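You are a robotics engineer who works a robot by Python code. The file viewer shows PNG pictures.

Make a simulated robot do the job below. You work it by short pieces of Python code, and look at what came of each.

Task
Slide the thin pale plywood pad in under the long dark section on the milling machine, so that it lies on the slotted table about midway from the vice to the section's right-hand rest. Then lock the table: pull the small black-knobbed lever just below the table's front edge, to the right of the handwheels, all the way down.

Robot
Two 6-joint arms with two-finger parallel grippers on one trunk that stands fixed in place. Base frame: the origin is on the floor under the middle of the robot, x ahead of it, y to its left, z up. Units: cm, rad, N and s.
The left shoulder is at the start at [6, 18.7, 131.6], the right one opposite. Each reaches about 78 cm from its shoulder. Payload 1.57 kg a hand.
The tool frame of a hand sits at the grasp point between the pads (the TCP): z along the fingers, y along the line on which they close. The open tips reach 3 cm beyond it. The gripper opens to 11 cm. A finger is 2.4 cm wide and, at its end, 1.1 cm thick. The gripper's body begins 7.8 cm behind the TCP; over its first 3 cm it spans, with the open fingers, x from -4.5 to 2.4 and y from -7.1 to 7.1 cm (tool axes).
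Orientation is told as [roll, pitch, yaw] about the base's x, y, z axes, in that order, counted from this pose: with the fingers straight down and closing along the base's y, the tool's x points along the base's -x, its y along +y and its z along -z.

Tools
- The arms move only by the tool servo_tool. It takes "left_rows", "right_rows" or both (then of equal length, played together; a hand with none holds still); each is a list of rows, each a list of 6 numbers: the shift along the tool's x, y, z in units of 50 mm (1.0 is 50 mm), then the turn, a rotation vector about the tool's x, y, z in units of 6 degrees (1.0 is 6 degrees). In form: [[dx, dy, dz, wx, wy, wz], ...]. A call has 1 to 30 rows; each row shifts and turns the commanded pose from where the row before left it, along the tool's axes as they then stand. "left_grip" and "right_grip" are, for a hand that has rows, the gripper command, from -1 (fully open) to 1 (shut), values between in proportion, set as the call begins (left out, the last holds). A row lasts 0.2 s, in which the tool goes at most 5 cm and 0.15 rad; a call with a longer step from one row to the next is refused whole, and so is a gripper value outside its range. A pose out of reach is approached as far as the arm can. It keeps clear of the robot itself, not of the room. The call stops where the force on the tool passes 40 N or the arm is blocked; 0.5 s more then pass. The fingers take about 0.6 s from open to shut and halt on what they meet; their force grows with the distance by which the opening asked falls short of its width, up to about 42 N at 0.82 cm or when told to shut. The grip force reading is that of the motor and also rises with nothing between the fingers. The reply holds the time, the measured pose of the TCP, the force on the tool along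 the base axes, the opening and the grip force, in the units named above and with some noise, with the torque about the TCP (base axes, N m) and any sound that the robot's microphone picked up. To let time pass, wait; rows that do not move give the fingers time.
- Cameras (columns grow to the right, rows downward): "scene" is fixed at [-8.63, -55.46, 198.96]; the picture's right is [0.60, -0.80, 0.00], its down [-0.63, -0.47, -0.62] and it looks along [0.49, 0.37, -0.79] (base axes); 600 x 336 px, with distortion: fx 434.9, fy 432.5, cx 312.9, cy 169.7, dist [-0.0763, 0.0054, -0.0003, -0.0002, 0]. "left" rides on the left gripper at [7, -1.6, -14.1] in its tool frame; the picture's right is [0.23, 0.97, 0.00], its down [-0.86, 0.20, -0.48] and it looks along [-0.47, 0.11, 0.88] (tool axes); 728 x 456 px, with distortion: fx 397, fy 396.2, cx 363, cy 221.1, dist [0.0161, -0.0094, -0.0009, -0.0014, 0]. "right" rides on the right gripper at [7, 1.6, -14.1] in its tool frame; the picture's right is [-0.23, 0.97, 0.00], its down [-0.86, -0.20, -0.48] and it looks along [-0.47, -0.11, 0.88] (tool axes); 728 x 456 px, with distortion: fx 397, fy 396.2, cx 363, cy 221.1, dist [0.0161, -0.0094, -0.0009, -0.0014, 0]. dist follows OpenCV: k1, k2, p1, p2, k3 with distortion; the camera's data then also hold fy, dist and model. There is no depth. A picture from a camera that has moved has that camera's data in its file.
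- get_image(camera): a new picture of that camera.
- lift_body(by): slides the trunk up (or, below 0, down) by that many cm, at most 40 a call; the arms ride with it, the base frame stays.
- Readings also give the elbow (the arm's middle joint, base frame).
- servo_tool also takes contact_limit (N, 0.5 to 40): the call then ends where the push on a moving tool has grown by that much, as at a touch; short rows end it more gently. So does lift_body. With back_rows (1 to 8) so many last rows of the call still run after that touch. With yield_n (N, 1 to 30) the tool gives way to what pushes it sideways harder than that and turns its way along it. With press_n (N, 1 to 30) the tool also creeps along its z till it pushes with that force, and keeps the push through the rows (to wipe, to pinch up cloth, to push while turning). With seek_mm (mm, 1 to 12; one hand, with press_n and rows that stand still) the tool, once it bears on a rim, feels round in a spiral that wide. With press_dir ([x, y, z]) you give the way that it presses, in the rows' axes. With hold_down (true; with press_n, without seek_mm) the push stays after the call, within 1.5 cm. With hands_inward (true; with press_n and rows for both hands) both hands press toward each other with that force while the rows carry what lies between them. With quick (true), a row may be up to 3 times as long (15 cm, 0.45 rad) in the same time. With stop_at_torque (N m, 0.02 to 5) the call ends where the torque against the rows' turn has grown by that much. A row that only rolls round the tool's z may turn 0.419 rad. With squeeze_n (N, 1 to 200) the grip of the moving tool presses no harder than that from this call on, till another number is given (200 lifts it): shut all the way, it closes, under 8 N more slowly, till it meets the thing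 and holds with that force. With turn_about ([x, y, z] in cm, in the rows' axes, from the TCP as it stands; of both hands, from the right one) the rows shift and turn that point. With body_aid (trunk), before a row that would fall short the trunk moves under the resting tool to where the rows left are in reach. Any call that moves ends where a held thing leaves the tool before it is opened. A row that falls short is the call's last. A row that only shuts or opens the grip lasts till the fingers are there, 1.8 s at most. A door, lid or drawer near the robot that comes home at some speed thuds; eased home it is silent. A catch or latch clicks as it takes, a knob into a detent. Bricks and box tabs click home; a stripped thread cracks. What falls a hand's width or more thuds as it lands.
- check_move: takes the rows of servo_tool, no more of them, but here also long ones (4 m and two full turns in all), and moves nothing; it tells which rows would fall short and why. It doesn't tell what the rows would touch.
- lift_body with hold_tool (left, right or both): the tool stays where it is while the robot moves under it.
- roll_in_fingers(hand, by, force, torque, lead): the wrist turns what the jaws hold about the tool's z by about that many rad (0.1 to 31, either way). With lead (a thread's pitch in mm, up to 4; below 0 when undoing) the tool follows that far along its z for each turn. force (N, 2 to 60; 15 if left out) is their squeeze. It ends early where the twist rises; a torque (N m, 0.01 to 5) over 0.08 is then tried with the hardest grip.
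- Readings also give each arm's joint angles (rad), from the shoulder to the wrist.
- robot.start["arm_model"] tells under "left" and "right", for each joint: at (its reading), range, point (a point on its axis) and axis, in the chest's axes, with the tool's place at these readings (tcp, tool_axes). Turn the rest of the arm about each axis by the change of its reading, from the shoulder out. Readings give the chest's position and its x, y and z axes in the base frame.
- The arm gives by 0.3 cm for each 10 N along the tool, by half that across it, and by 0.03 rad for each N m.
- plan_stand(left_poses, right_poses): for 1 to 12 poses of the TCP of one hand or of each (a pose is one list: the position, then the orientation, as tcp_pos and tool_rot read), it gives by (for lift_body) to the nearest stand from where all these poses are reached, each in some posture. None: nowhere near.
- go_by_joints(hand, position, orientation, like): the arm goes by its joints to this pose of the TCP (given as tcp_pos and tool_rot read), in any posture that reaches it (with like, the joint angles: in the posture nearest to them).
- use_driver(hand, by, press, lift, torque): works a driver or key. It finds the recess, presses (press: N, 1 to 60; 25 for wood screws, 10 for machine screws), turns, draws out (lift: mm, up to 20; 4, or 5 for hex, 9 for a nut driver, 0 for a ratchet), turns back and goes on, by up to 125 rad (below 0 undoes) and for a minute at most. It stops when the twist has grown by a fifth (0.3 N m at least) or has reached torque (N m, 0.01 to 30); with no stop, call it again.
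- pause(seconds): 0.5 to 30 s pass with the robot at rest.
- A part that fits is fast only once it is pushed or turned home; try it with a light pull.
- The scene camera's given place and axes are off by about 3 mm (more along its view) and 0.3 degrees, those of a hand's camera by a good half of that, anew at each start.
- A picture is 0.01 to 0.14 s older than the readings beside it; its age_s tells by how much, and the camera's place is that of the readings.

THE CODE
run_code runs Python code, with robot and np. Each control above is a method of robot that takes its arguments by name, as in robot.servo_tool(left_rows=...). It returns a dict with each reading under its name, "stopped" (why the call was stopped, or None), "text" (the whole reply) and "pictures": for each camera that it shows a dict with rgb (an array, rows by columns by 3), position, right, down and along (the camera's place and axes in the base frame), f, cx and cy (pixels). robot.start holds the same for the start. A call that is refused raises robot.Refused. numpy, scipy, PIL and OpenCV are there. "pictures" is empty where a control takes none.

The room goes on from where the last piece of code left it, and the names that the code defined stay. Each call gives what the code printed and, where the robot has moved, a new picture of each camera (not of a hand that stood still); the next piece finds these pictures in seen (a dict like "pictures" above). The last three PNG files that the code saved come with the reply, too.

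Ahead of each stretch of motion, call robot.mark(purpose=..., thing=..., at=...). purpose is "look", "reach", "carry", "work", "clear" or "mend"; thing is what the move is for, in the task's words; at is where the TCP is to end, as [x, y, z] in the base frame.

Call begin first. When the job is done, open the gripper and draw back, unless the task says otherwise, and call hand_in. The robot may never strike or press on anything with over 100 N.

Request:
begin()

```text
The code runs in /workdir/runs/start0.
time: 0.0
left_tcp_pos: [34.57, 0.16, 128.03]
left_tool_rot: [0.001, 0.0, -0.001]
left_ft_force: [-0.6, -0.7, -0.9]
left_moment: [0.01, -0.01, 0.02]
left_grip_width: 11.0
left_grasp_force: 0.1
left_joint angles: [-0.578, 0.215, 0.0, 1.745, 0.0, 1.182, 0.578]
left_elbow: [13.55, 13.62, 159.0]
right_tcp_pos: [33.58, -28.29, 129.75]
right_tool_rot: [0.001, -0.001, 0.001]
right_ft_force: [-0.1, -0.2, 0.1]
right_moment: [0.03, -0.01, -0.04]
right_grip_width: 11.0
right_grasp_force: 0.1
right_joint angles: [0.328, 0.04, 0.0, 1.895, 0.0, 1.206, -0.326]
right_elbow: [10.31, -20.31, 160.16]
trunk travel left (down, up): [-84.4, 14.6]
chest position: [0.1, -0.19, 131.52]
chest axes: [[1.0, -0.0004, -0.0006], [0.0004, 1.0, 0.0007], [0.0006, -0.0007, 1.0]]
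at 0 s; pictures: scene, right, left
```

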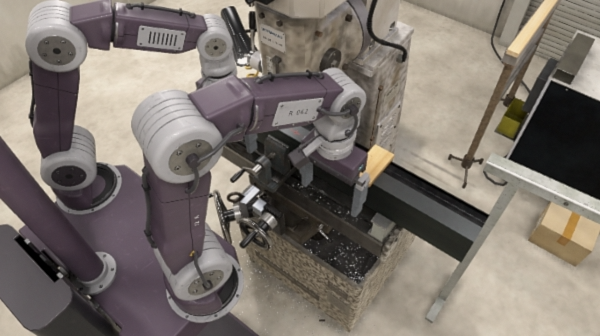

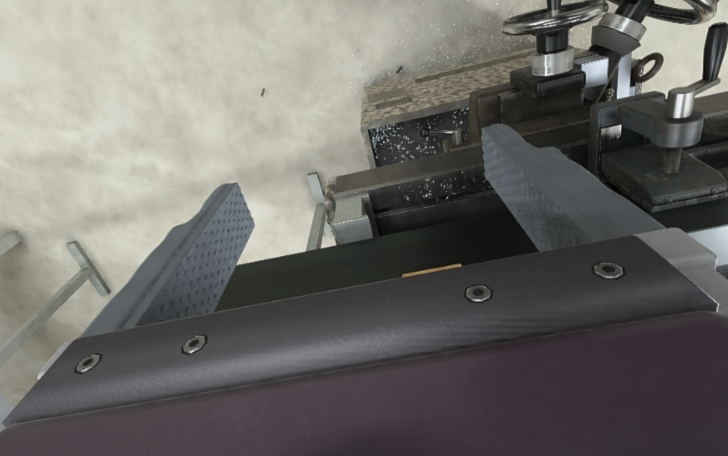

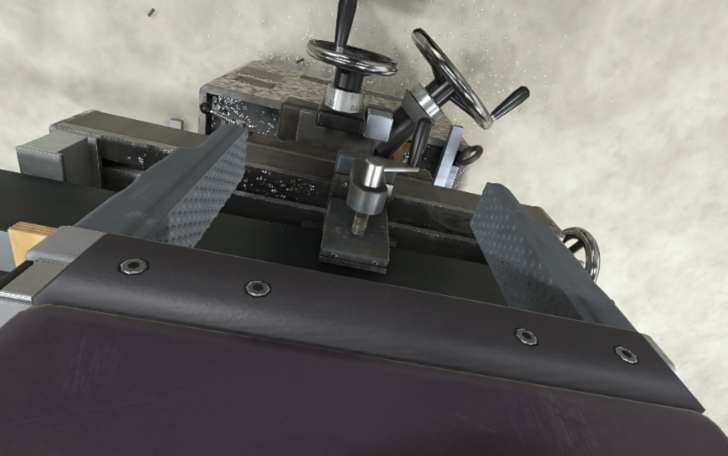

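```python
from PIL import Image
import cv2
print(robot.start.keys())
P=robot.start['pictures']
for k,v in P.items():
    print(k,{a:b for a,b in v.items() if a!='rgb'})
def save(p,name,box=None,s=3):
    im=Image.fromarray(np.asarray(p['rgb']).astype('uint8'))
    if box: im=im.crop(box)
    im=im.resize((int(im.width*s),int(im.height*s)),Image.BICUBIC); im.save(name)
save(P['scene'],'a.png',(200,90,520,336),4.5)
save(P['right'],'b.png',(280,0,728,300),3)
save(P['left'],'c.png',(0,0,450,300),3)
print(robot.start['arm_model'])
```

```text
dict_keys(['stopped', 'text', 'time', 'left_tcp_pos', 'left_tool_rot', 'left_ft_force', 'left_moment', 'left_grip_width', 'left_grasp_force', 'left_joint angles', 'left_elbow', 'right_tcp_pos', 'right_tool_rot', 'right_ft_force', 'right_moment', 'right_grip_width', 'right_grasp_force', 'right_joint angles', 'right_elbow', 'trunk travel left (down, up)', 'chest position', 'chest axes', 'pictures', 'arm_model'])
scene {'position': array([ -8.63, -55.46, 198.96]), 'right': array([ 0.6031, -0.7977,  0.    ]), 'down': array([-0.6264, -0.4736, -0.6191]), 'along': array([ 0.4939,  0.3734, -0.7853]), 'f': 434.9, 'cx': 312.9, 'cy': 169.7, 'fy': 432.5, 'dist': array([-0.0763,  0.0054, -0.0003, -0.0002,  0.    ]), 'model': 'radial', 'age_s': 0.11}
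right {'position': array([ 26.75, -26.71, 143.95]), 'right': array([ 2.289e-01,  9.735e-01, -8.000e-04]), 'down': array([ 0.8556, -0.2007,  0.4771]), 'along': array([ 0.4644, -0.1099, -0.8788]), 'f': 397.0, 'cx': 363.0, 'cy': 221.1, 'fy': 396.2, 'dist': array([ 0.0161, -0.0094, -0.0009, -0.0014,  0.    ]), 'model': 'radial', 'age_s': 0.117}
left {'position': array([ 27.51,  -1.54, 141.98]), 'right': array([-2.273e-01,  9.738e-01,  7.000e-04]), 'down': array([0.8554, 0.1993, 0.478 ]), 'along': array([ 0.4653,  0.1092, -0.8784]), 'f': 397.0, 'cx': 363.0, 'cy': 221.1, 'fy': 396.2, 'dist': array([ 0.0161, -0.0094, -0.0009, -0.0014,  0.    ]), 'model': 'radial', 'age_s': 0.111}
{'left': {'at': [-0.5784, 0.21468, 0.0, 1.74498, 0.0, 1.18194, 0.57788], 'range': [[-2.25147, 2.25147], [-0.31416, 2.70526], [0.0, 0.0], [0.03491, 2.56563], [-2.86234, 2.86234], [-0.95993, 2.00713], [-3.00197, 3.00197]], 'point': [[5.93, 18.82, -9.98], [5.93, 18.83, 0.02], [7.45, 17.84, 8.4], [13.74, 13.74, 27.23], [21.03, 8.98, 27.28], [34.27, 0.33, 20.82], [34.28, 0.32, 13.82]], 'axis': [[-0.0006, 0.0007, 1.0], [0.5466, 0.8374, -0.0003], [0.0, 0.0, 0.0], [0.5466, 0.8374, -0.0003], [-0.7751, 0.5061, 0.3783], [0.5466, 0.8374, -0.0003], [-0.0006, 0.0007, 1.0]], 'slides': [False, False, False, False, False, False, False], 'tcp': [34.29, 0.31, -3.48], 'tool_axes': [[-1.0, 0.0005, -0.0006], [0.0005, 1.0, -0.0007], [0.0006, -0.0007, -1.0]]}, 'right': {'at': [0.32725, 0.04014, 0.0, 1.89578, 0.0, 1.20567, -0.3269], 'range': [[-2.25147, 2.25147], [-0.31416, 2.70526], [0.0, 0.0], [0.03491, 2.56563], [-2.86234, 2.86234], [-0.95993, 2.00713], [-3.00197, 3.00197]], 'point': [[5.93, -18.65, -9.95], [5.93, -18.65, 0.05], [6.25, -18.75, 8.61], [10.15, -20.07, 28.46], [18.4, -22.87, 28.72], [33.51, -28.0, 22.63], [33.52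, -28.01, 15.63]], 'axis': [[0.0006, -0.0007, -1.0], [0.3215, 0.9469, -0.0005], [0.0, 0.0, 0.0], [0.3215, 0.9469, -0.0005], [0.8847, -0.3005, -0.3564], [0.3215, 0.9469, -0.0005], [0.0005, -0.0007, -1.0]], 'slides': [False, False, False, False, False, False, False], 'tcp': [33.53, -28.02, -1.67], 'tool_axes': [[-1.0, 0.0003, -0.0005], [0.0003, 1.0, -0.0007], [0.0005, -0.0007, -1.0]]}}
at 0 s; pictures: a.png, b.png, c.png
```

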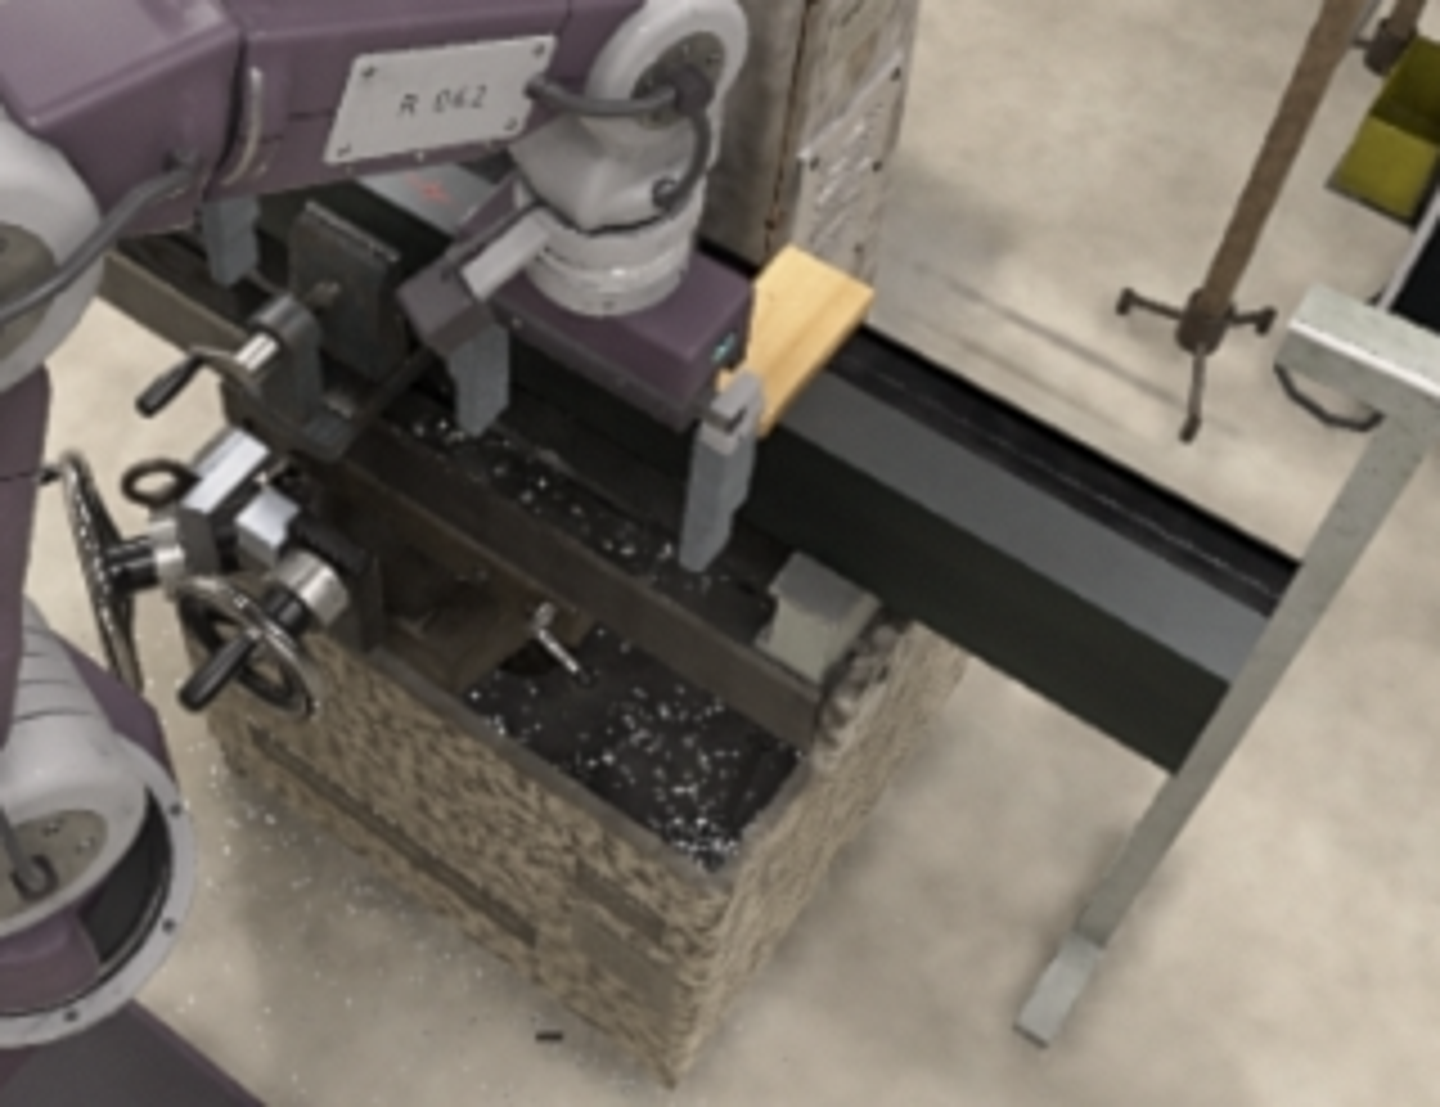

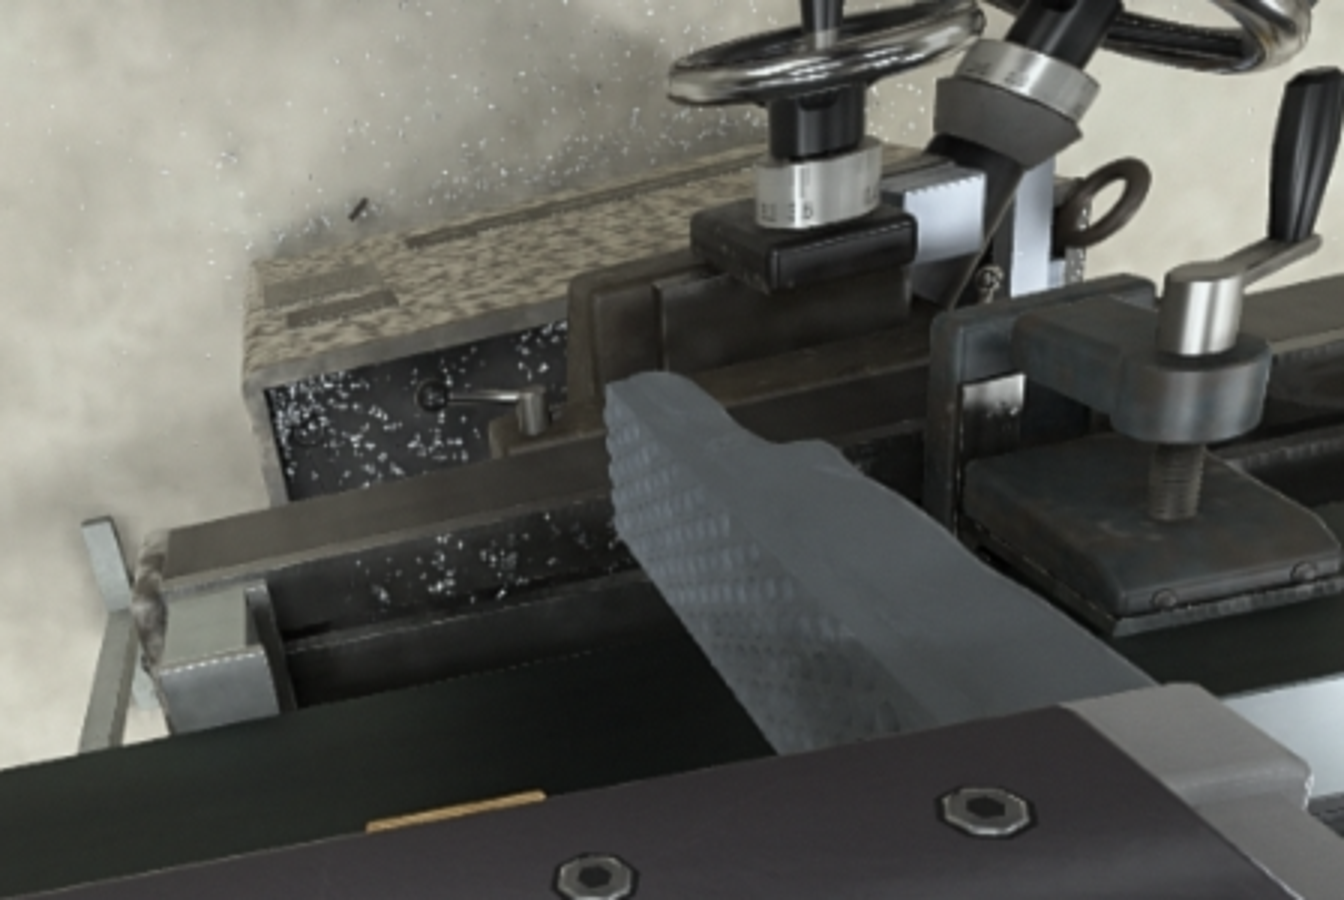

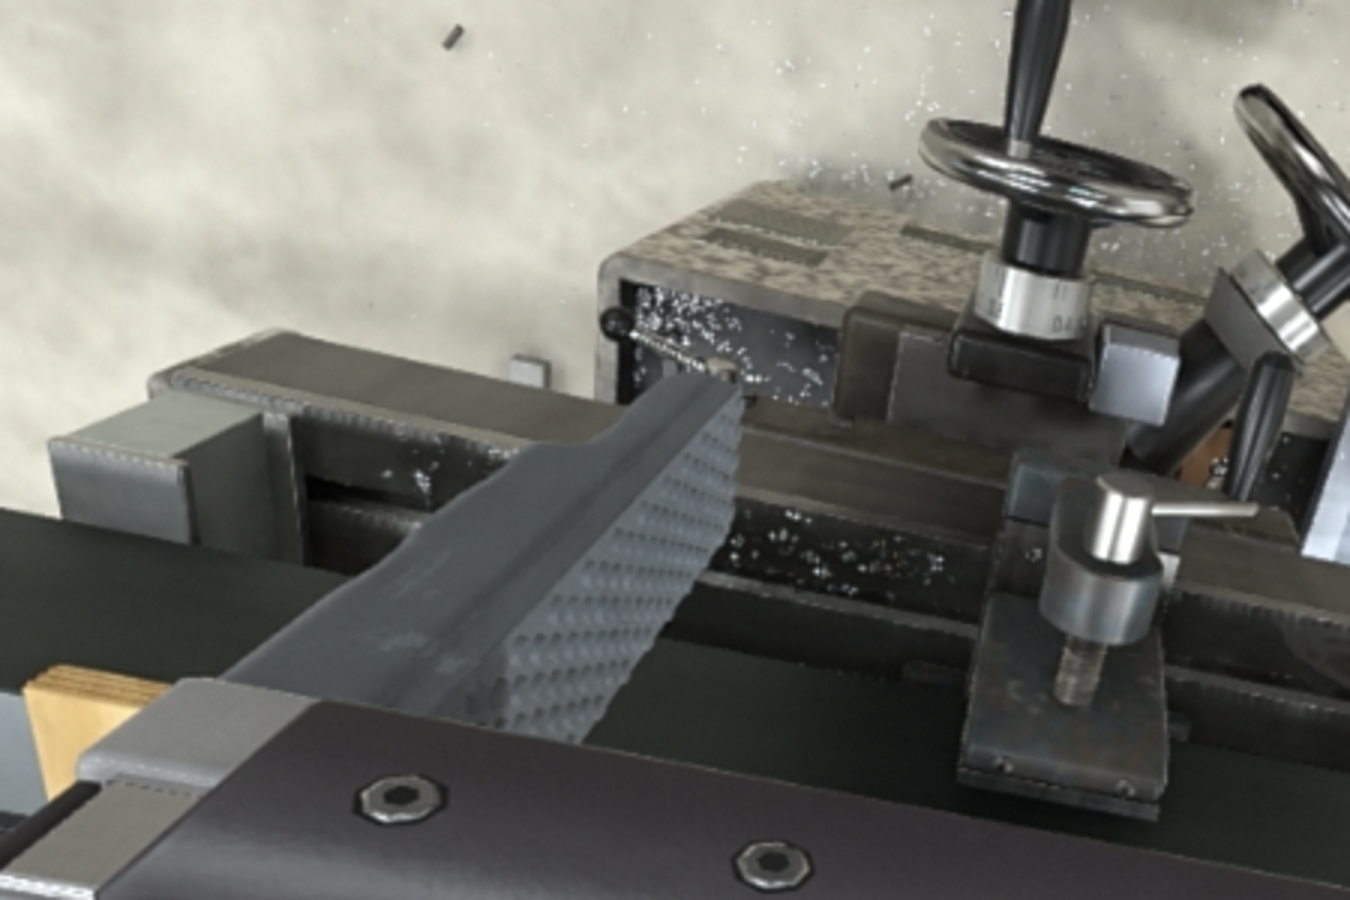

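```python
from scipy.spatial.transform import Rotation as Rot
def KD(p): return np.array([[p['f'],0,p['cx']],[0,p.get('fy',p['f']),p['cy']],[0,0,1.]]),np.array(p['dist'],float)
def ray(p,uv):
    K,D=KD(p)
    x=cv2.undistortPoints(np.array([[uv]],float),K,D)[0,0]
    d=x[0]*np.array(p['right'])+x[1]*np.array(p['down'])+np.array(p['along'])
    return np.array(p['position'],float),d/np.linalg.norm(d)
def tri(*obs):
    A=np.zeros((3,3));b=np.zeros(3);rs=[ray(p,uv) for p,uv in obs]
    for o,d in rs:
        M=np.eye(3)-np.outer(d,d);A+=M;b+=M@o
    X=np.linalg.solve(A,b)
    return X.round(2),[round(float(np.linalg.norm(np.cross(X-o,d))),2) for o,d in rs]
def onp(p,uv,val,ax=2):
    o,d=ray(p,uv);return (o+d*(val-o[ax])/d[ax]).round(2)
def proj(p,X):
    K,D=KD(p);R=np.array([p['right'],p['down'],p['along']],float)
    Xc=(np.atleast_2d(X)-np.array(p['position']))@R.T
    return cv2.projectPoints(Xc,np.zeros(3),np.zeros(3),K,D)[0][:,0]
def crop(p,name,box,s,gamma=1.0,step=10):
    a=np.asarray(p['rgb']).astype('uint8')
    a=(255*(a/255.)**gamma).astype('uint8')
    im=Image.fromarray(a).crop(box);im=im.resize((int(im.width*s),int(im.height*s)),Image.BICUBIC)
    a=np.array(im)
    for u in range((box[0]//step+1)*step,box[2],step):
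        x=int((u+.5-box[0])*s);cv2.line(a,(x,0),(x,8),(255,255,0),1);cv2.putText(a,str(u),(x-12,20),0,.4,(255,255,0),1)
    for v in range((box[1]//step+1)*step,box[3],step):
        y=int((v+.5-box[1])*s);cv2.line(a,(0,y),(8,y),(255,255,0),1);cv2.putText(a,str(v),(10,y+4),0,.4,(255,255,0),1)
    Image.fromarray(a).save(name)
S0,R0,L0=P['scene'],P['right'],P['left']
s=lambda x,y:(200+x/4.5-.5,90+y/4.5-.5)
r=lambda x,y:(280+x/3-.5,y/3-.5)
l=lambda x,y:(x/3-.5,y/3-.5)
print('knob',tri((R0,r(432,397)),(L0,l(615,323))),tri((R0,r(432,397)),(L0,l(615,323)),(S0,s(585,680))))
print('hub',tri((R0,r(533,395)),(L0,l(720,366)),(S0,s(540,620))))
print('pad near right bottom',tri((R0,r(368,824)),(L0,l(57,666))))
print('rest top near right',tri((R0,r(160,670)),(L0,l(49,441))))
print('rest top near left',tri((R0,r(263,647)),(L0,l(186,461))))
print('rest bot near left',tri((R0,r(246,587)),(L0,l(262,413))))
print('table front top right',tri((R0,r(163,580)),(L0,l(180,368))))
print('table front bot right',tri((R0,r(168,530)),(L0,l(283,331))))
print('vice screw1',tri((R0,r(1166,600)),(L0,l(1003,766))))
print('vice screw2',tri((R0,r(1304,573)),(L0,l(1127,787))))
crop(S0,'a.png',(300,120,440,260),9,0.6)
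crop(R0,'b.png',(300,100,560,300),5,0.5)
crop(L0,'c.png',(0,90,400,300),3.5,0.5)
```

```text
knob (array([ 46.07, -21.43,  81.6 ]), [0.07, 0.07]) (array([ 45.61, -21.11,  82.94]), [0.44, 0.13, 0.33])
hub (array([ 46.77, -16.04,  83.36]), [0.45, 0.43, 0.49])
pad near right bottom (array([ 52.06, -28.43, 109.54]), [0.08, 0.08])
rest top near right (array([ 50.24, -36.34,  98.26]), [0.0, 0.0])
rest top near left (array([ 50.19, -31.73,  97.93]), [0.12, 0.12])
rest bot near left (array([ 50.14, -32.47,  91.82]), [0.04, 0.04])
table front top right (array([ 49.46, -36.5 ,  90.47]), [0.06, 0.06])
table front bot right (array([ 49.93, -36.91,  82.38]), [0.03, 0.03])
vice screw1 (array([ 51.95,   0.86, 105.31]), [0.13, 0.13])
vice screw2 (array([ 52.  ,   5.57, 105.14]), [0.18, 0.18])
at 0 s; pictures: a.png, b.png, c.png
```

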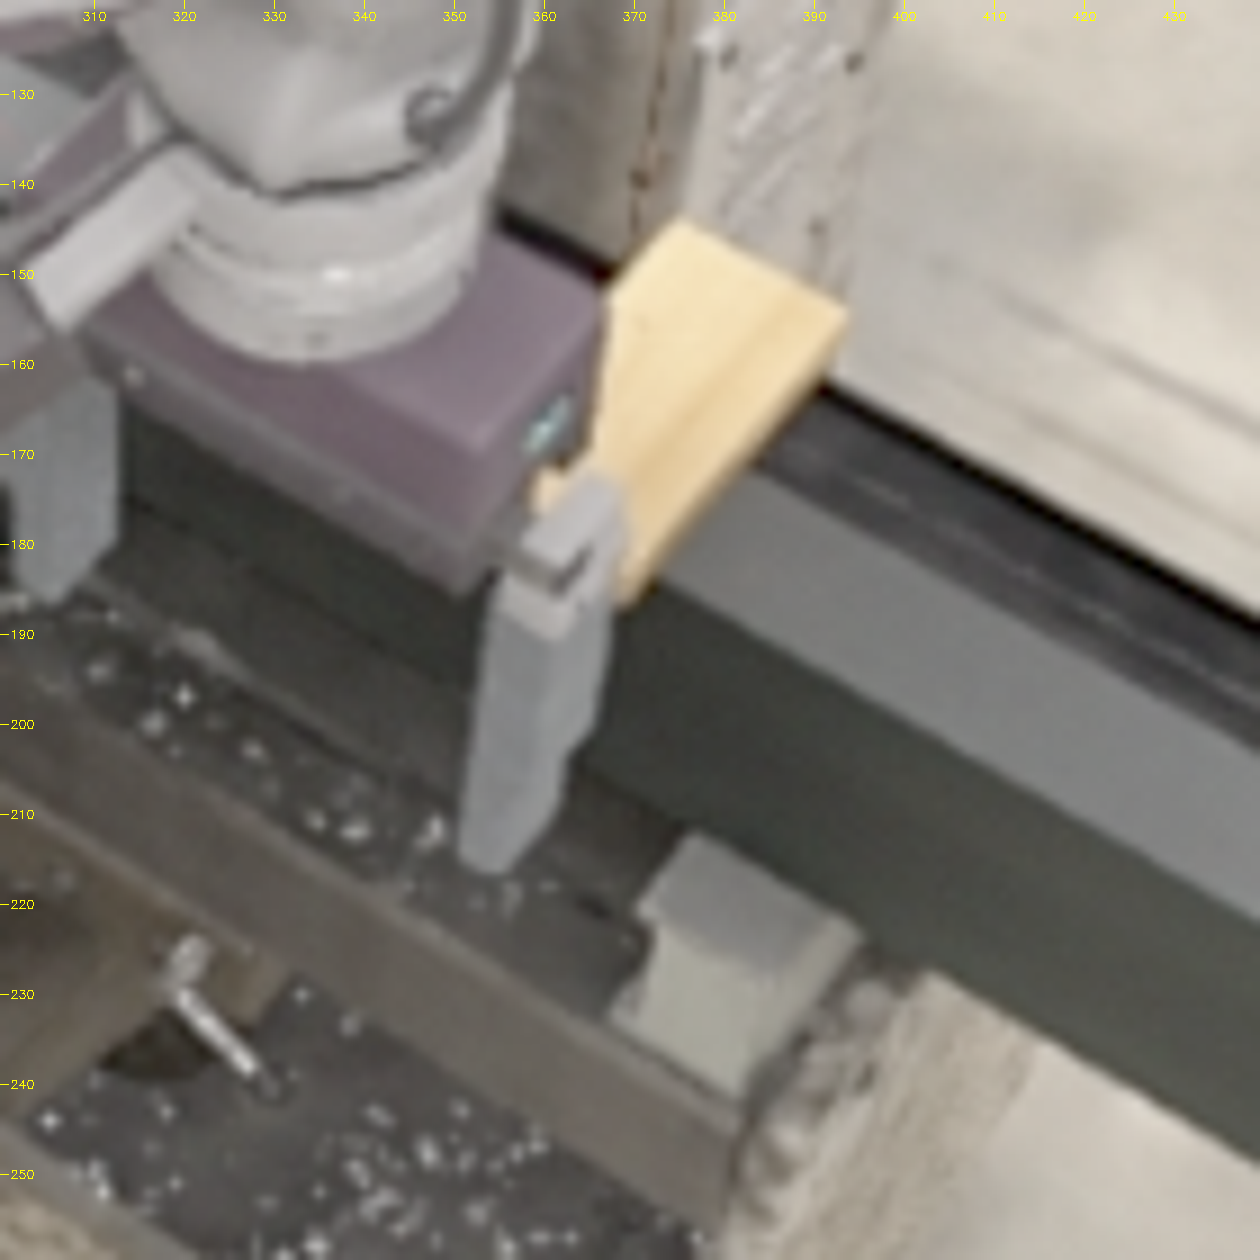

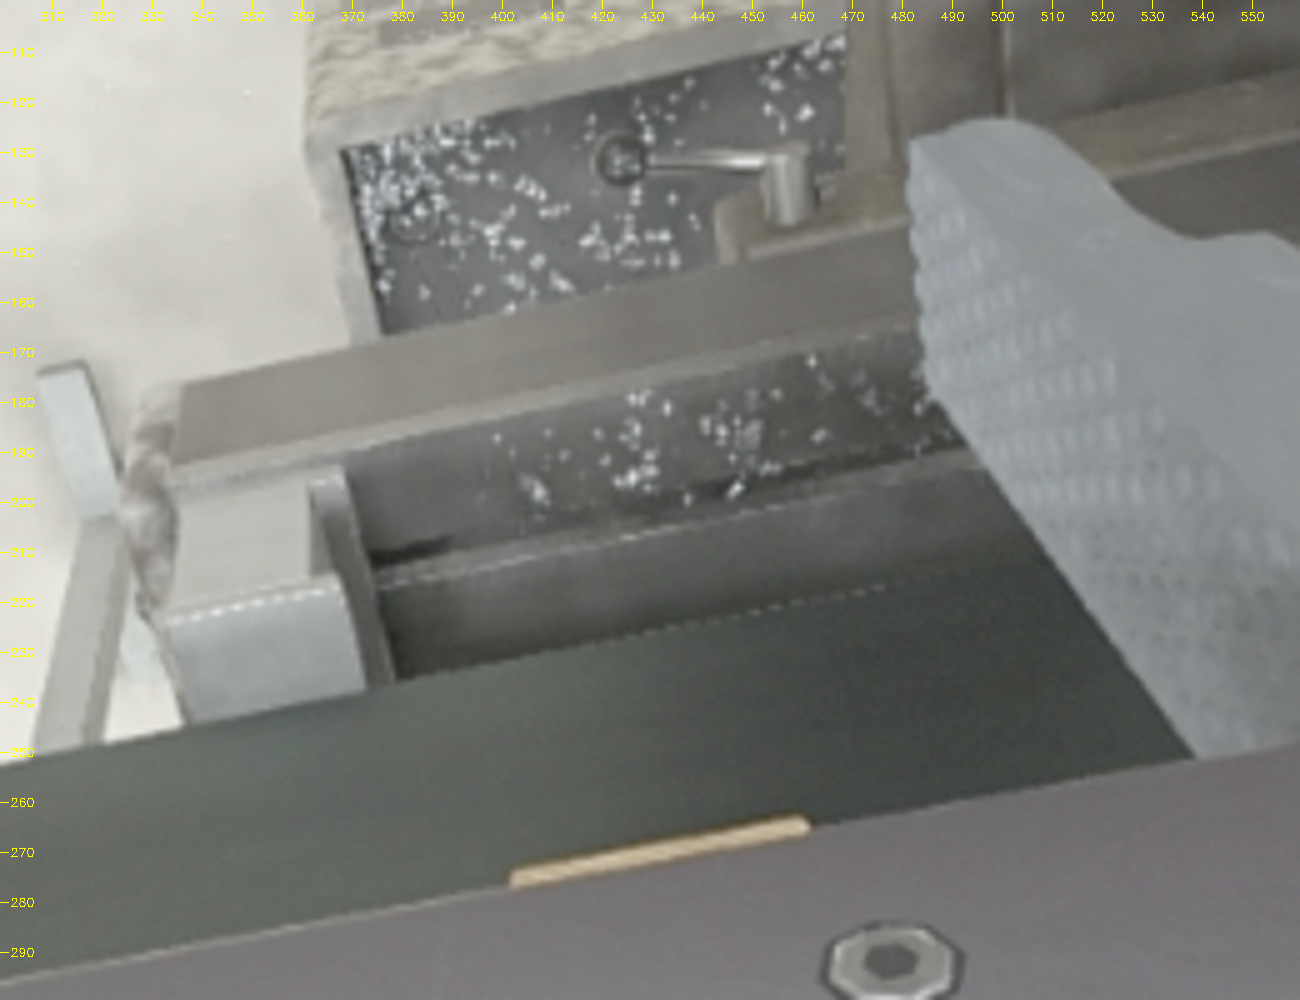

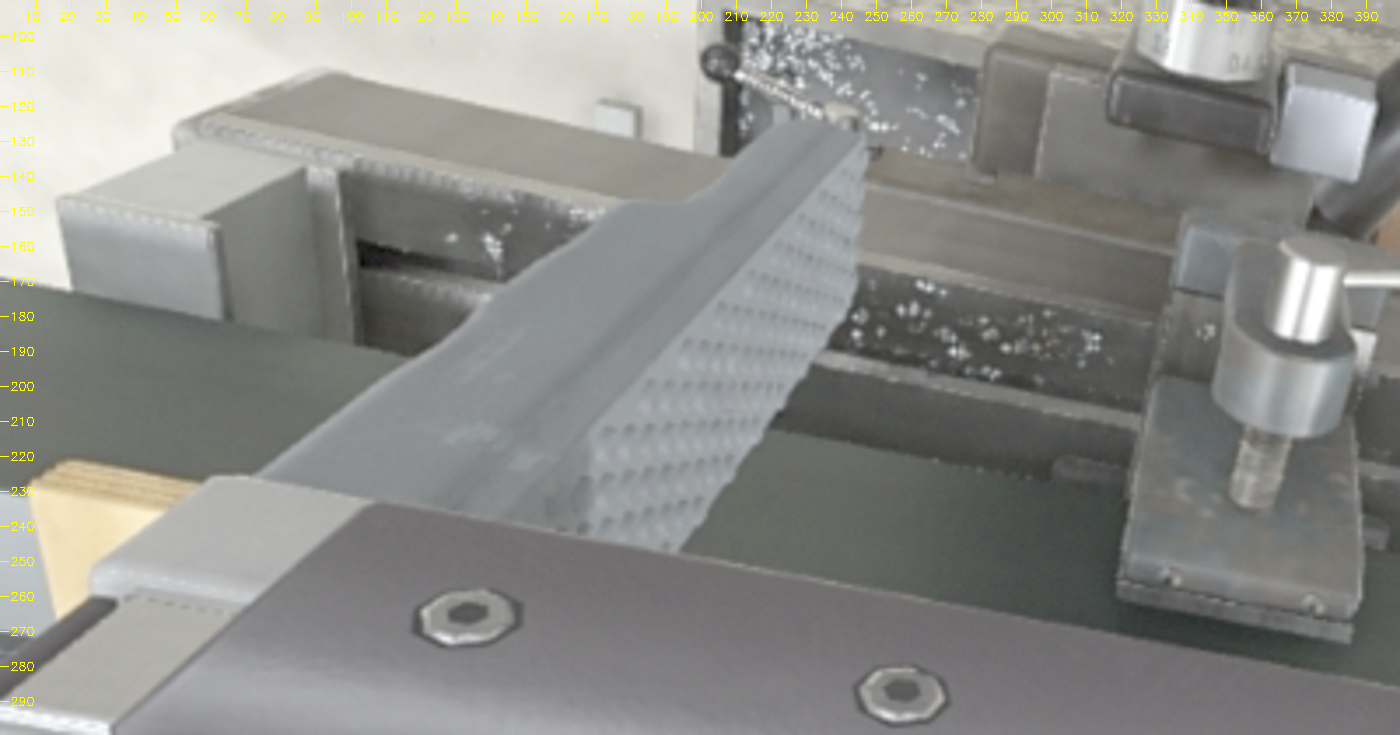

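```python
for z in (110,110.7,111.5):
    print(z,[onp(S0,uv,z) for uv in [(375.3,143.7),(393.6,154.2),(369,185.3)]], onp(L0,(7.8,228.5),z))
print('pad bottom R',[onp(R0,uv,109.5) for uv in [(401.5,273.5),(460.5,262.5)]])
print('tri',tri((S0,(369,187.3)),(R0,(401.5,273.5)),(L0,(18,221))))
print('tri top',tri((S0,(369.3,185)),(L0,(7.8,228.5))))
for z in (98,):
    print('sec bottom front R',[onp(R0,uv,z) for uv in [(300,252.5),(378,235.5),(476,217)]],'L',[onp(L0,uv,z) for uv in [(0,169),(115,191),(225,213)]], 'S',[onp(S0,uv,z) for uv in [(403,227),(439,249),(377,211.5)]])
for z in (109.5,):
    print('sec top front S',[onp(S0,uv,z) for uv in [(372,183),(439,222)]],'back',[onp(S0,uv,z) for uv in [(391,161.5),(439,188),(356,142.5)]], 'mid',[onp(S0,uv,z) for uv in [(383,171),(439,203)]])
print('table front',[onp(R0,uv,91) for uv in [(335,194),(480,163)]],[onp(L0,uv,91) for uv in [(100,135),(250,163),(325,179)]],[onp(S0,uv,91) for uv in [(300,195),(381,244)]])
print('slot',[onp(R0,uv,91) for uv in [(375,211),(375,216),(470,190),(470,195)]])
print('vice',[onp(L0,uv,91) for uv in [(329,185),(325,208)]],[onp(L0,uv,105) for uv in [(319,254),(388,268)]])
crop(S0,'a.png',(190,110,340,260),8,0.6)
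crop(R0,'b.png',(480,0,728,260),5,0.5)
crop(L0,'c.png',(260,0,620,300),3.5,0.5)
```

```text
110 [array([ 64.91, -21.3 , 110.  ]), array([ 64.66, -27.25, 110.  ]), array([ 51.86, -27.57, 110.  ])] [ 52.62 -29.08 110.  ]
110.7 [array([ 64.33, -21.57, 110.7 ]), array([ 64.08, -27.47, 110.7 ]), array([ 51.38, -27.79, 110.7 ])] [ 52.07 -28.48 110.7 ]
111.5 [array([ 63.67, -21.87, 111.5 ]), array([ 63.42, -27.73, 111.5 ]), array([ 50.84, -28.04, 111.5 ])] [ 51.44 -27.79 111.5 ]
pad bottom R [array([ 52.08, -28.48, 109.5 ]), array([ 52.1 , -22.21, 109.5 ])]
tri (array([ 51.48, -28.13, 110.08]), [0.28, 0.35, 0.14])
tri top (array([ 51.38, -27.92, 111.25]), [0.2, 0.2])
sec bottom front R [array([ 53.85, -42.02,  98.  ]), array([ 53.64, -31.  ,  98.  ]), array([ 53.82, -17.91,  98.  ])] L [array([ 53.69, -38.81,  98.  ]), array([ 53.57, -26.04,  98.  ]), array([ 53.59, -13.04,  98.  ])] S [array([ 53.74, -38.67,  98.  ]), array([ 53.58, -49.6 ,  98.  ]), array([ 53.76, -30.42,  98.  ])]
sec top front S [array([ 53.28, -27.63, 109.5 ]), array([ 53.08, -46.88, 109.5 ])] back [array([ 62.42, -27.85, 109.5 ]), array([ 62.27, -42.2 , 109.5 ]), array([ 62.47, -16.61, 109.5 ])] mid [array([ 58.36, -27.83, 109.5 ]), array([ 58.08, -44.33, 109.5 ])]
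table front [array([ 49.4 , -36.28,  91.  ]), array([ 49.44, -15.2 ,  91.  ])] [array([ 49.86, -31.3 ,  91.  ]), array([ 49.27, -12.09,  91.  ]), array([49.25, -1.82, 91.  ])] [array([49.11, -6.92, 91.  ]), array([ 49.54, -35.35,  91.  ])]
slot [array([ 53.46, -31.19,  91.  ]), array([ 54.29, -31.37,  91.  ]), array([ 53.27, -16.99,  91.  ]), array([ 54.07, -17.08,  91.  ])]
vice [array([50.01, -1.11, 91.  ]), array([53.66, -1.  , 91.  ])] [array([ 52.26,  -0.75, 105.  ]), array([ 52.36,   7.2 , 105.  ])]
at 0 s; pictures: a.png, b.png, c.png
```

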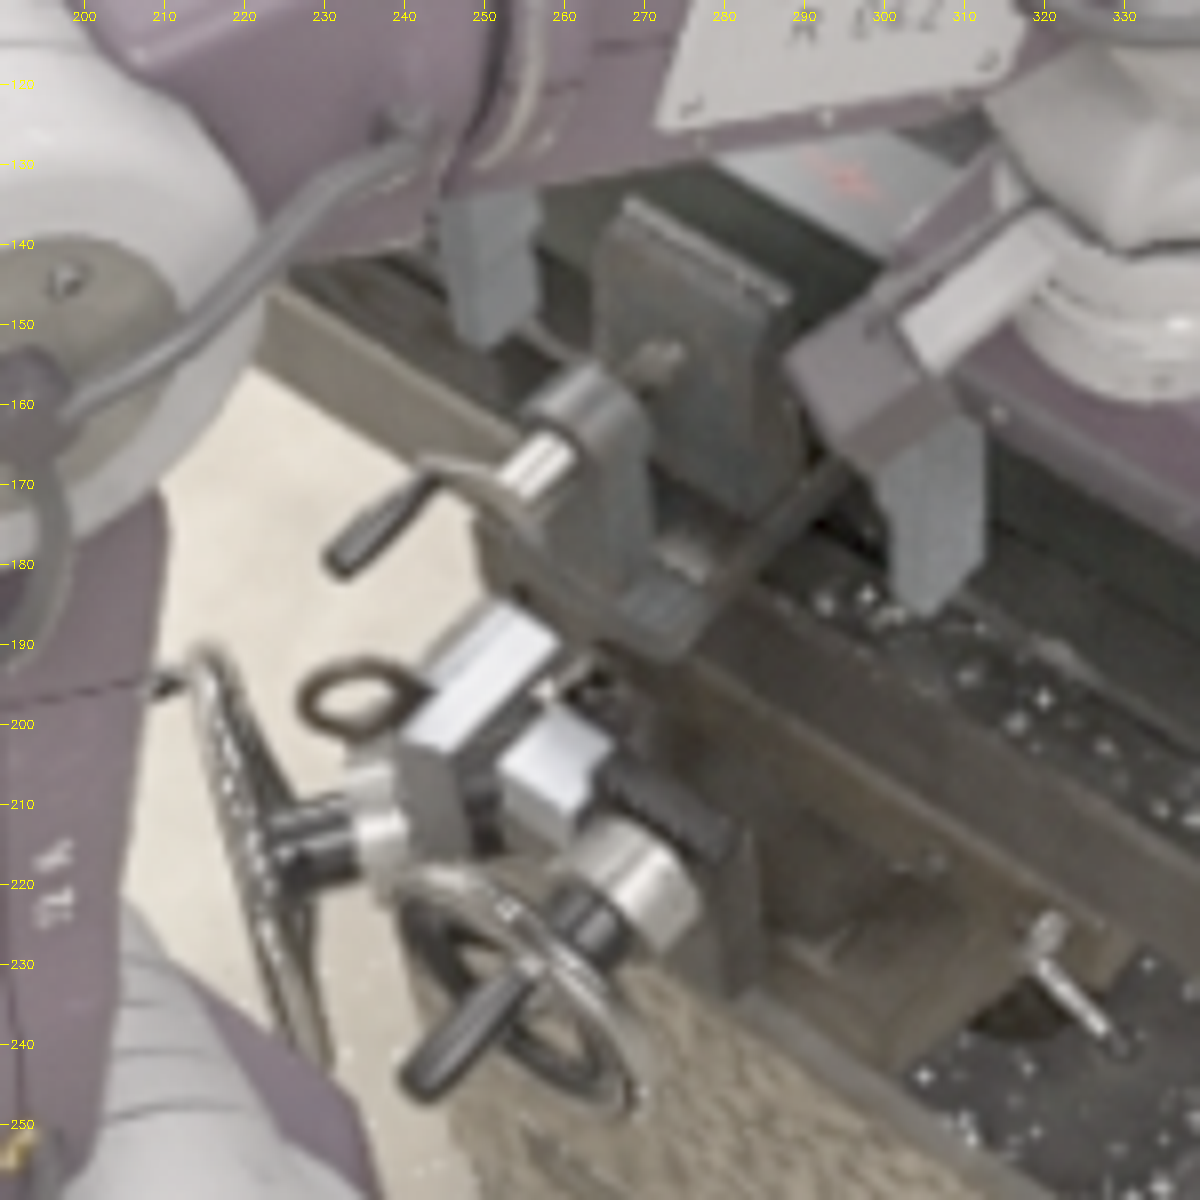

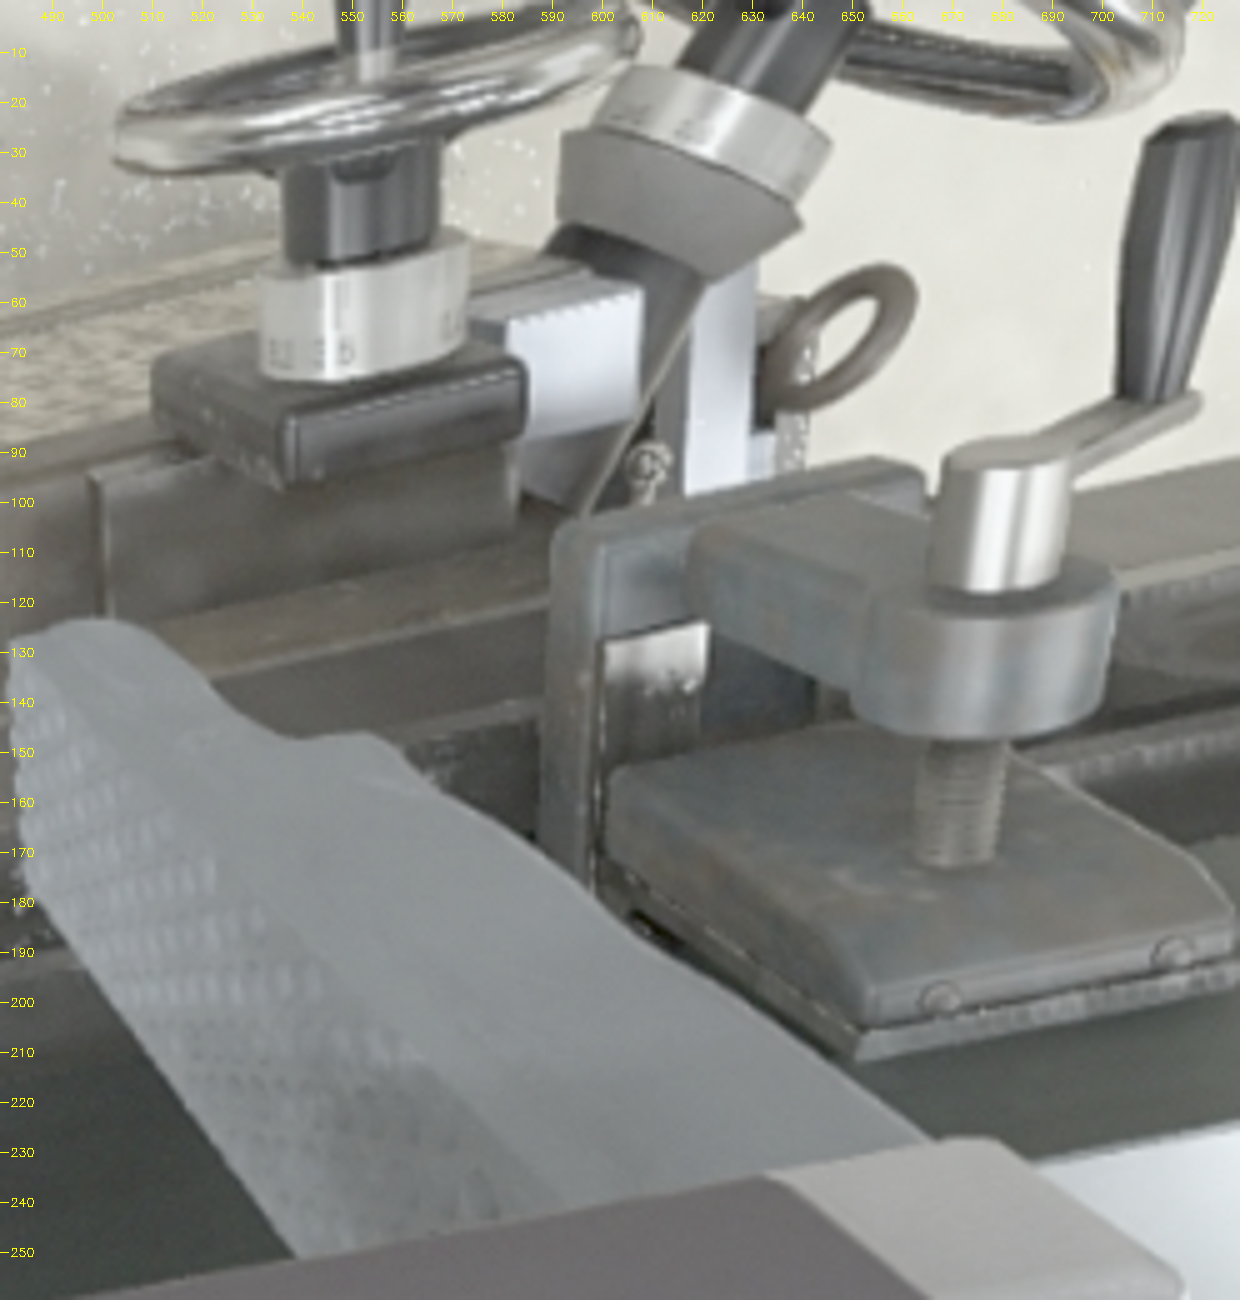

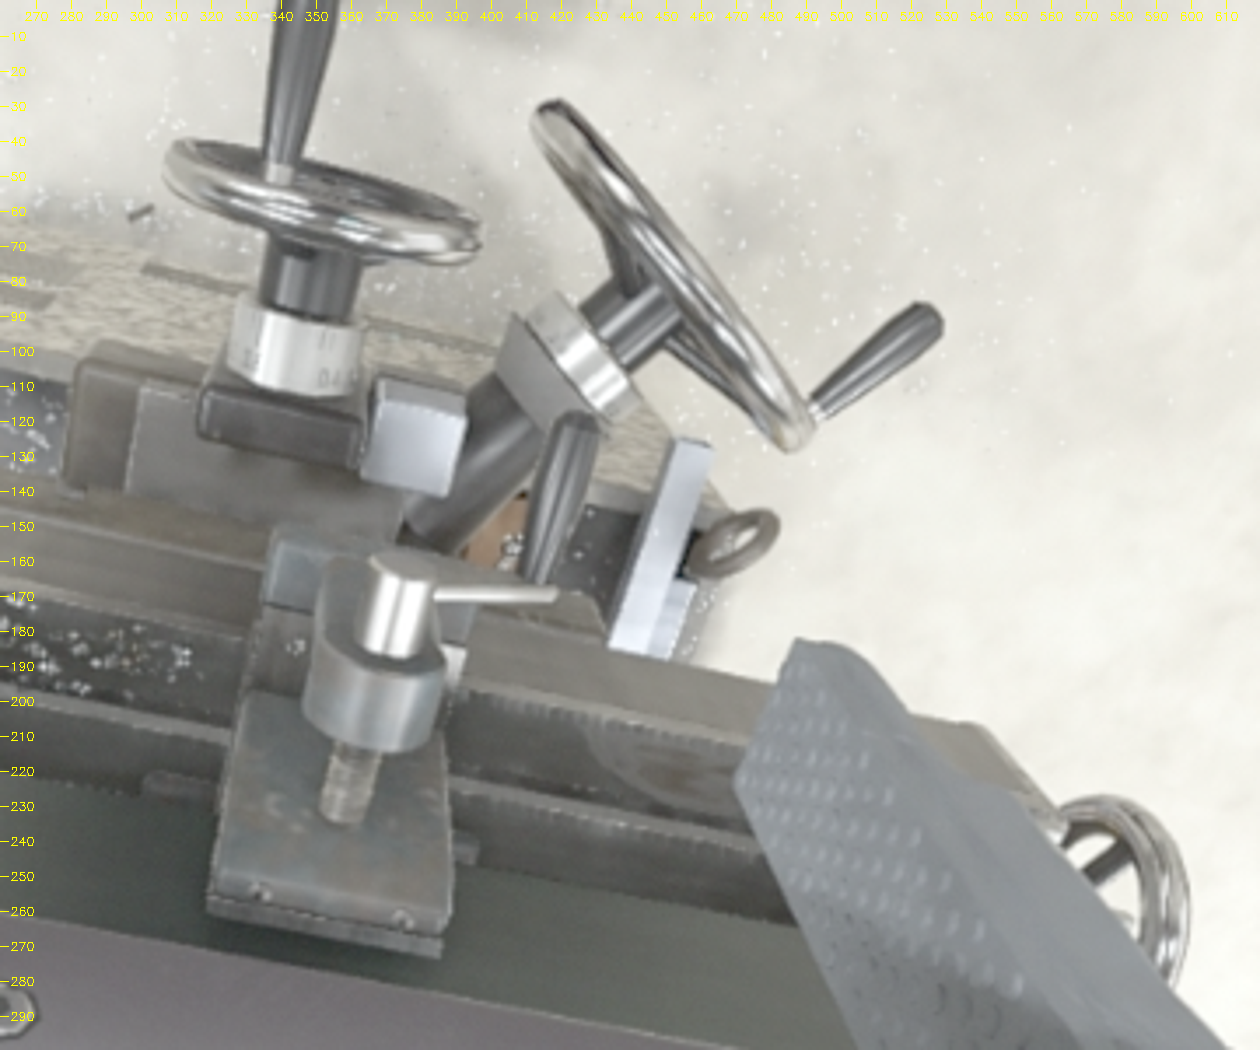

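```python
from scipy.optimize import least_squares
from scipy.interpolate import PchipInterpolator
RD=np.diag([-1.,1,-1])
def Rm(rpy): return Rot.from_euler('xyz',rpy).as_matrix()@RD
def ori(th,roll=0,yaw=0): return np.array([roll,-np.radians(90-th),yaw])
AM=robot.start['arm_model']['right']
def fk(q,chest=(0.1,-0.19,131.52)):
    R=np.eye(3);t=np.zeros(3);pts=[]
    for i in range(7):
        a=np.array(AM['axis'][i]);p=np.array(AM['point'][i])
        pts.append(R@p+t+chest)
        if np.linalg.norm(a)<.5: continue
        Ri=Rot.from_rotvec(a/np.linalg.norm(a)*(q[i]-AM['at'][i])).as_matrix()
        t=R@(p-Ri@p)+t;R=R@Ri
    return R@np.array(AM['tcp'])+t+chest,R@np.array(AM['tool_axes']).T,pts
def ik(pos,rpy,cz=131.52,q0=None):
    q0=np.array(AM['at'] if q0 is None else q0)
    def f(q):
        p,R,_=fk(q,np.array([.1,-.19,cz]));return np.r_[p-pos,30*Rot.from_matrix(R@Rm(rpy).T).as_rotvec(),q[2],.01*(q-q0)]
    s=least_squares(f,q0);q=s.x;rg=np.array(AM['range'])
    m=np.minimum(q-rg[:,0],rg[:,1]-q);m[2]=9
    return q.round(2),round(m.min(),2),round(float(np.linalg.norm(s.fun[:6])),2)
last=robot.start
def pose(): return np.array(last['right_tcp_pos']),np.array(last['right_tool_rot'])
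def rows_from(poses,start=None):
    p,o=start if start is not None else pose();R=Rm(o);rows=[]
    for pp,oo in poses:
        Rn=Rm(oo)
        rows.append([float(v) for v in np.r_[R.T@(np.array(pp)-p)/5,Rot.from_matrix(R.T@Rn).as_rotvec()/np.radians(6)]])
        p,R=np.array(pp),Rn
    return rows
def path(wps,n,start=None,ease=True):
    p,o=start if start is not None else pose()
    W=np.array([np.r_[p,o]]+[np.r_[a,b] for a,b in wps])
    d=np.r_[0,np.cumsum(np.linalg.norm(np.diff(W,axis=0)*[1,1,1,15,15,15],axis=1))]
    f=PchipInterpolator(d/d[-1],W);u=np.arange(1,n+1)/n
    if ease: u=.35*u+.65*(3*u**2-2*u**3)
    return [(w[:3],w[3:]) for w in f(u)]
def show(r):
    print('stopped:',r['stopped'],'| t',r['time'],'pos',r['right_tcp_pos'],'rot',r['right_tool_rot'],'F',r['right_ft_force'],'M',r['right_moment'],'w',r['right_grip_width'],'gf',r['right_grasp_force'],'q',r['right_joint angles'],'chest',r['chest position'])
def go(poses,**k):
    global last
    last=robot.servo_tool(right_rows=rows_from(poses),**k);show(last);return last
for cz in (131.5,122):
  for p,th in [((46.5,-25,118.3),45),((52.3,-25,112.6),45),((47,-23,116),52),((41,-20,116),65),((41.5,-16,105),68),((42,-16,99),65),((46,-16,95),50),((48,-16,94),45),((52.3,-16,94),45),((45,-21,86),65),((45,-17,79),65)]:
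    print(cz,p,th,ik(np.array(p),ori(th),cz))
print('wheel hub',tri((R0,(553,12)),(L0,(339,49)),(S0,(256,230))))
print('handle end',tri((L0,(347,0)),(S0,(243,244))))
print('vice crank end',tri((R0,(719,25)),(L0,(425,120)),(S0,(232,180))))
pp=path([((46.5,-25,118.3),ori(45))],10)
print(robot.check_move(right_rows=rows_from(pp))['text'])
save(S0,'a.png',None,2.5)
```

```text
131.5 (46.5, -25, 118.3) 45 (array([ 0.26,  0.31,  0.  ,  2.46, -0.44, -0.44,  0.22]), np.float64(0.1), 0.0)
131.5 (52.3, -25, 112.6) 45 (array([ 0.21,  0.62, -0.  ,  2.23, -0.31, -0.5 ,  0.13]), np.float64(0.34), 0.0)
131.5 (47, -23, 116) 52 (array([ 0.16,  0.37,  0.  ,  2.37, -0.37, -0.27,  0.23]), np.float64(0.2), 0.0)
131.5 (41, -20, 116) 65 (array([ 0.05,  0.23,  0.  ,  2.41,  0.34,  0.06, -0.38]), np.float64(0.15), 0.0)
131.5 (41.5, -16, 105) 68 (array([-0.11,  0.66,  0.  ,  2.36,  0.15, -0.26, -0.05]), np.float64(0.21), 0.0)
131.5 (42, -16, 99) 65 (array([-0.11,  0.91, -0.  ,  2.31,  0.09, -0.52,  0.02]), np.float64(0.25), 0.0)
131.5 (46, -16, 95) 50 (array([-0.12,  1.2 ,  0.  ,  2.2 ,  0.09, -0.96,  0.04]), np.float64(-0.0), 0.0)
131.5 (48, -16, 94) 45 (array([-0.11,  1.29, -0.  ,  2.12,  0.09, -1.05,  0.04]), np.float64(-0.09), 0.0)
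131.5 (52.3, -16, 94) 45 (array([-0.1 ,  1.28,  0.  ,  1.96,  0.09, -0.88,  0.01]), np.float64(0.08), 0.0)
131.5 (45, -21, 86) 65 (array([ 0.07,  1.39,  0.  ,  1.88, -0.06, -0.57, -0.02]), np.float64(0.39), 0.0)
131.5 (45, -17, 79) 65 (array([-0.06,  1.64,  0.  ,  1.62,  0.05, -0.55,  0.02]), np.float64(0.41), 0.0)
122 (46.5, -25, 118.3) 45 (array([ 0.26,  0.01, -0.  ,  2.33,  1.4 ,  0.19, -1.58]), np.float64(0.24), 0.0)
122 (52.3, -25, 112.6) 45 (array([ 0.21,  0.32,  0.  ,  2.19, -0.81, -0.21,  0.65]), np.float64(0.38), 0.0)
122 (47, -23, 116) 52 (array([ 0.16,  0.09,  0.  ,  2.25,  0.59,  0.18, -0.71]), np.float64(0.32), 0.0)
122 (41, -20, 116) 65 (array([ 0.05, -0.02,  0.  ,  2.25,  0.04,  0.48, -0.08]), np.float64(0.29), 0.0)
122 (41.5, -16, 105) 68 (array([-0.11,  0.31,  0.  ,  2.35, -0.37,  0.11,  0.47]), np.float64(0.22), 0.0)
122 (42, -16, 99) 65 (array([-0.11,  0.54,  0.  ,  2.4 ,  0.2 , -0.23, -0.09]), np.float64(0.17), 0.0)
122 (46, -16, 95) 50 (array([-0.12,  0.83, -0.  ,  2.4 ,  0.11, -0.78,  0.02]), np.float64(0.17), 0.0)
122 (48, -16, 94) 45 (array([-0.11,  0.93, -0.  ,  2.34,  0.1 , -0.91,  0.02]), np.float64(0.05), 0.0)
122 (52.3, -16, 94) 45 (array([-0.1 ,  0.94,  0.  ,  2.17,  0.1 , -0.75, -0.  ]), np.float64(0.21), 0.0)
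122 (45, -21, 86) 65 (array([ 0.07,  1.05, -0.  ,  2.13, -0.07, -0.48, -0.01]), np.float64(0.44), 0.0)
122 (45, -17, 79) 65 (array([-0.06,  1.3 ,  0.  ,  1.96,  0.05, -0.56,  0.02]), np.float64(0.4), 0.0)
wheel hub (array([32.98, -3.38, 87.81]), [0.45, 0.08, 0.39])
handle end (array([27.35, -3.33, 88.15]), [0.17, 0.17])
vice crank end (array([ 36.47,   7.28, 100.23]), [0.23, 0.11, 0.26])
every row is in reach
at 0 s; pictures: scene, a.png
```

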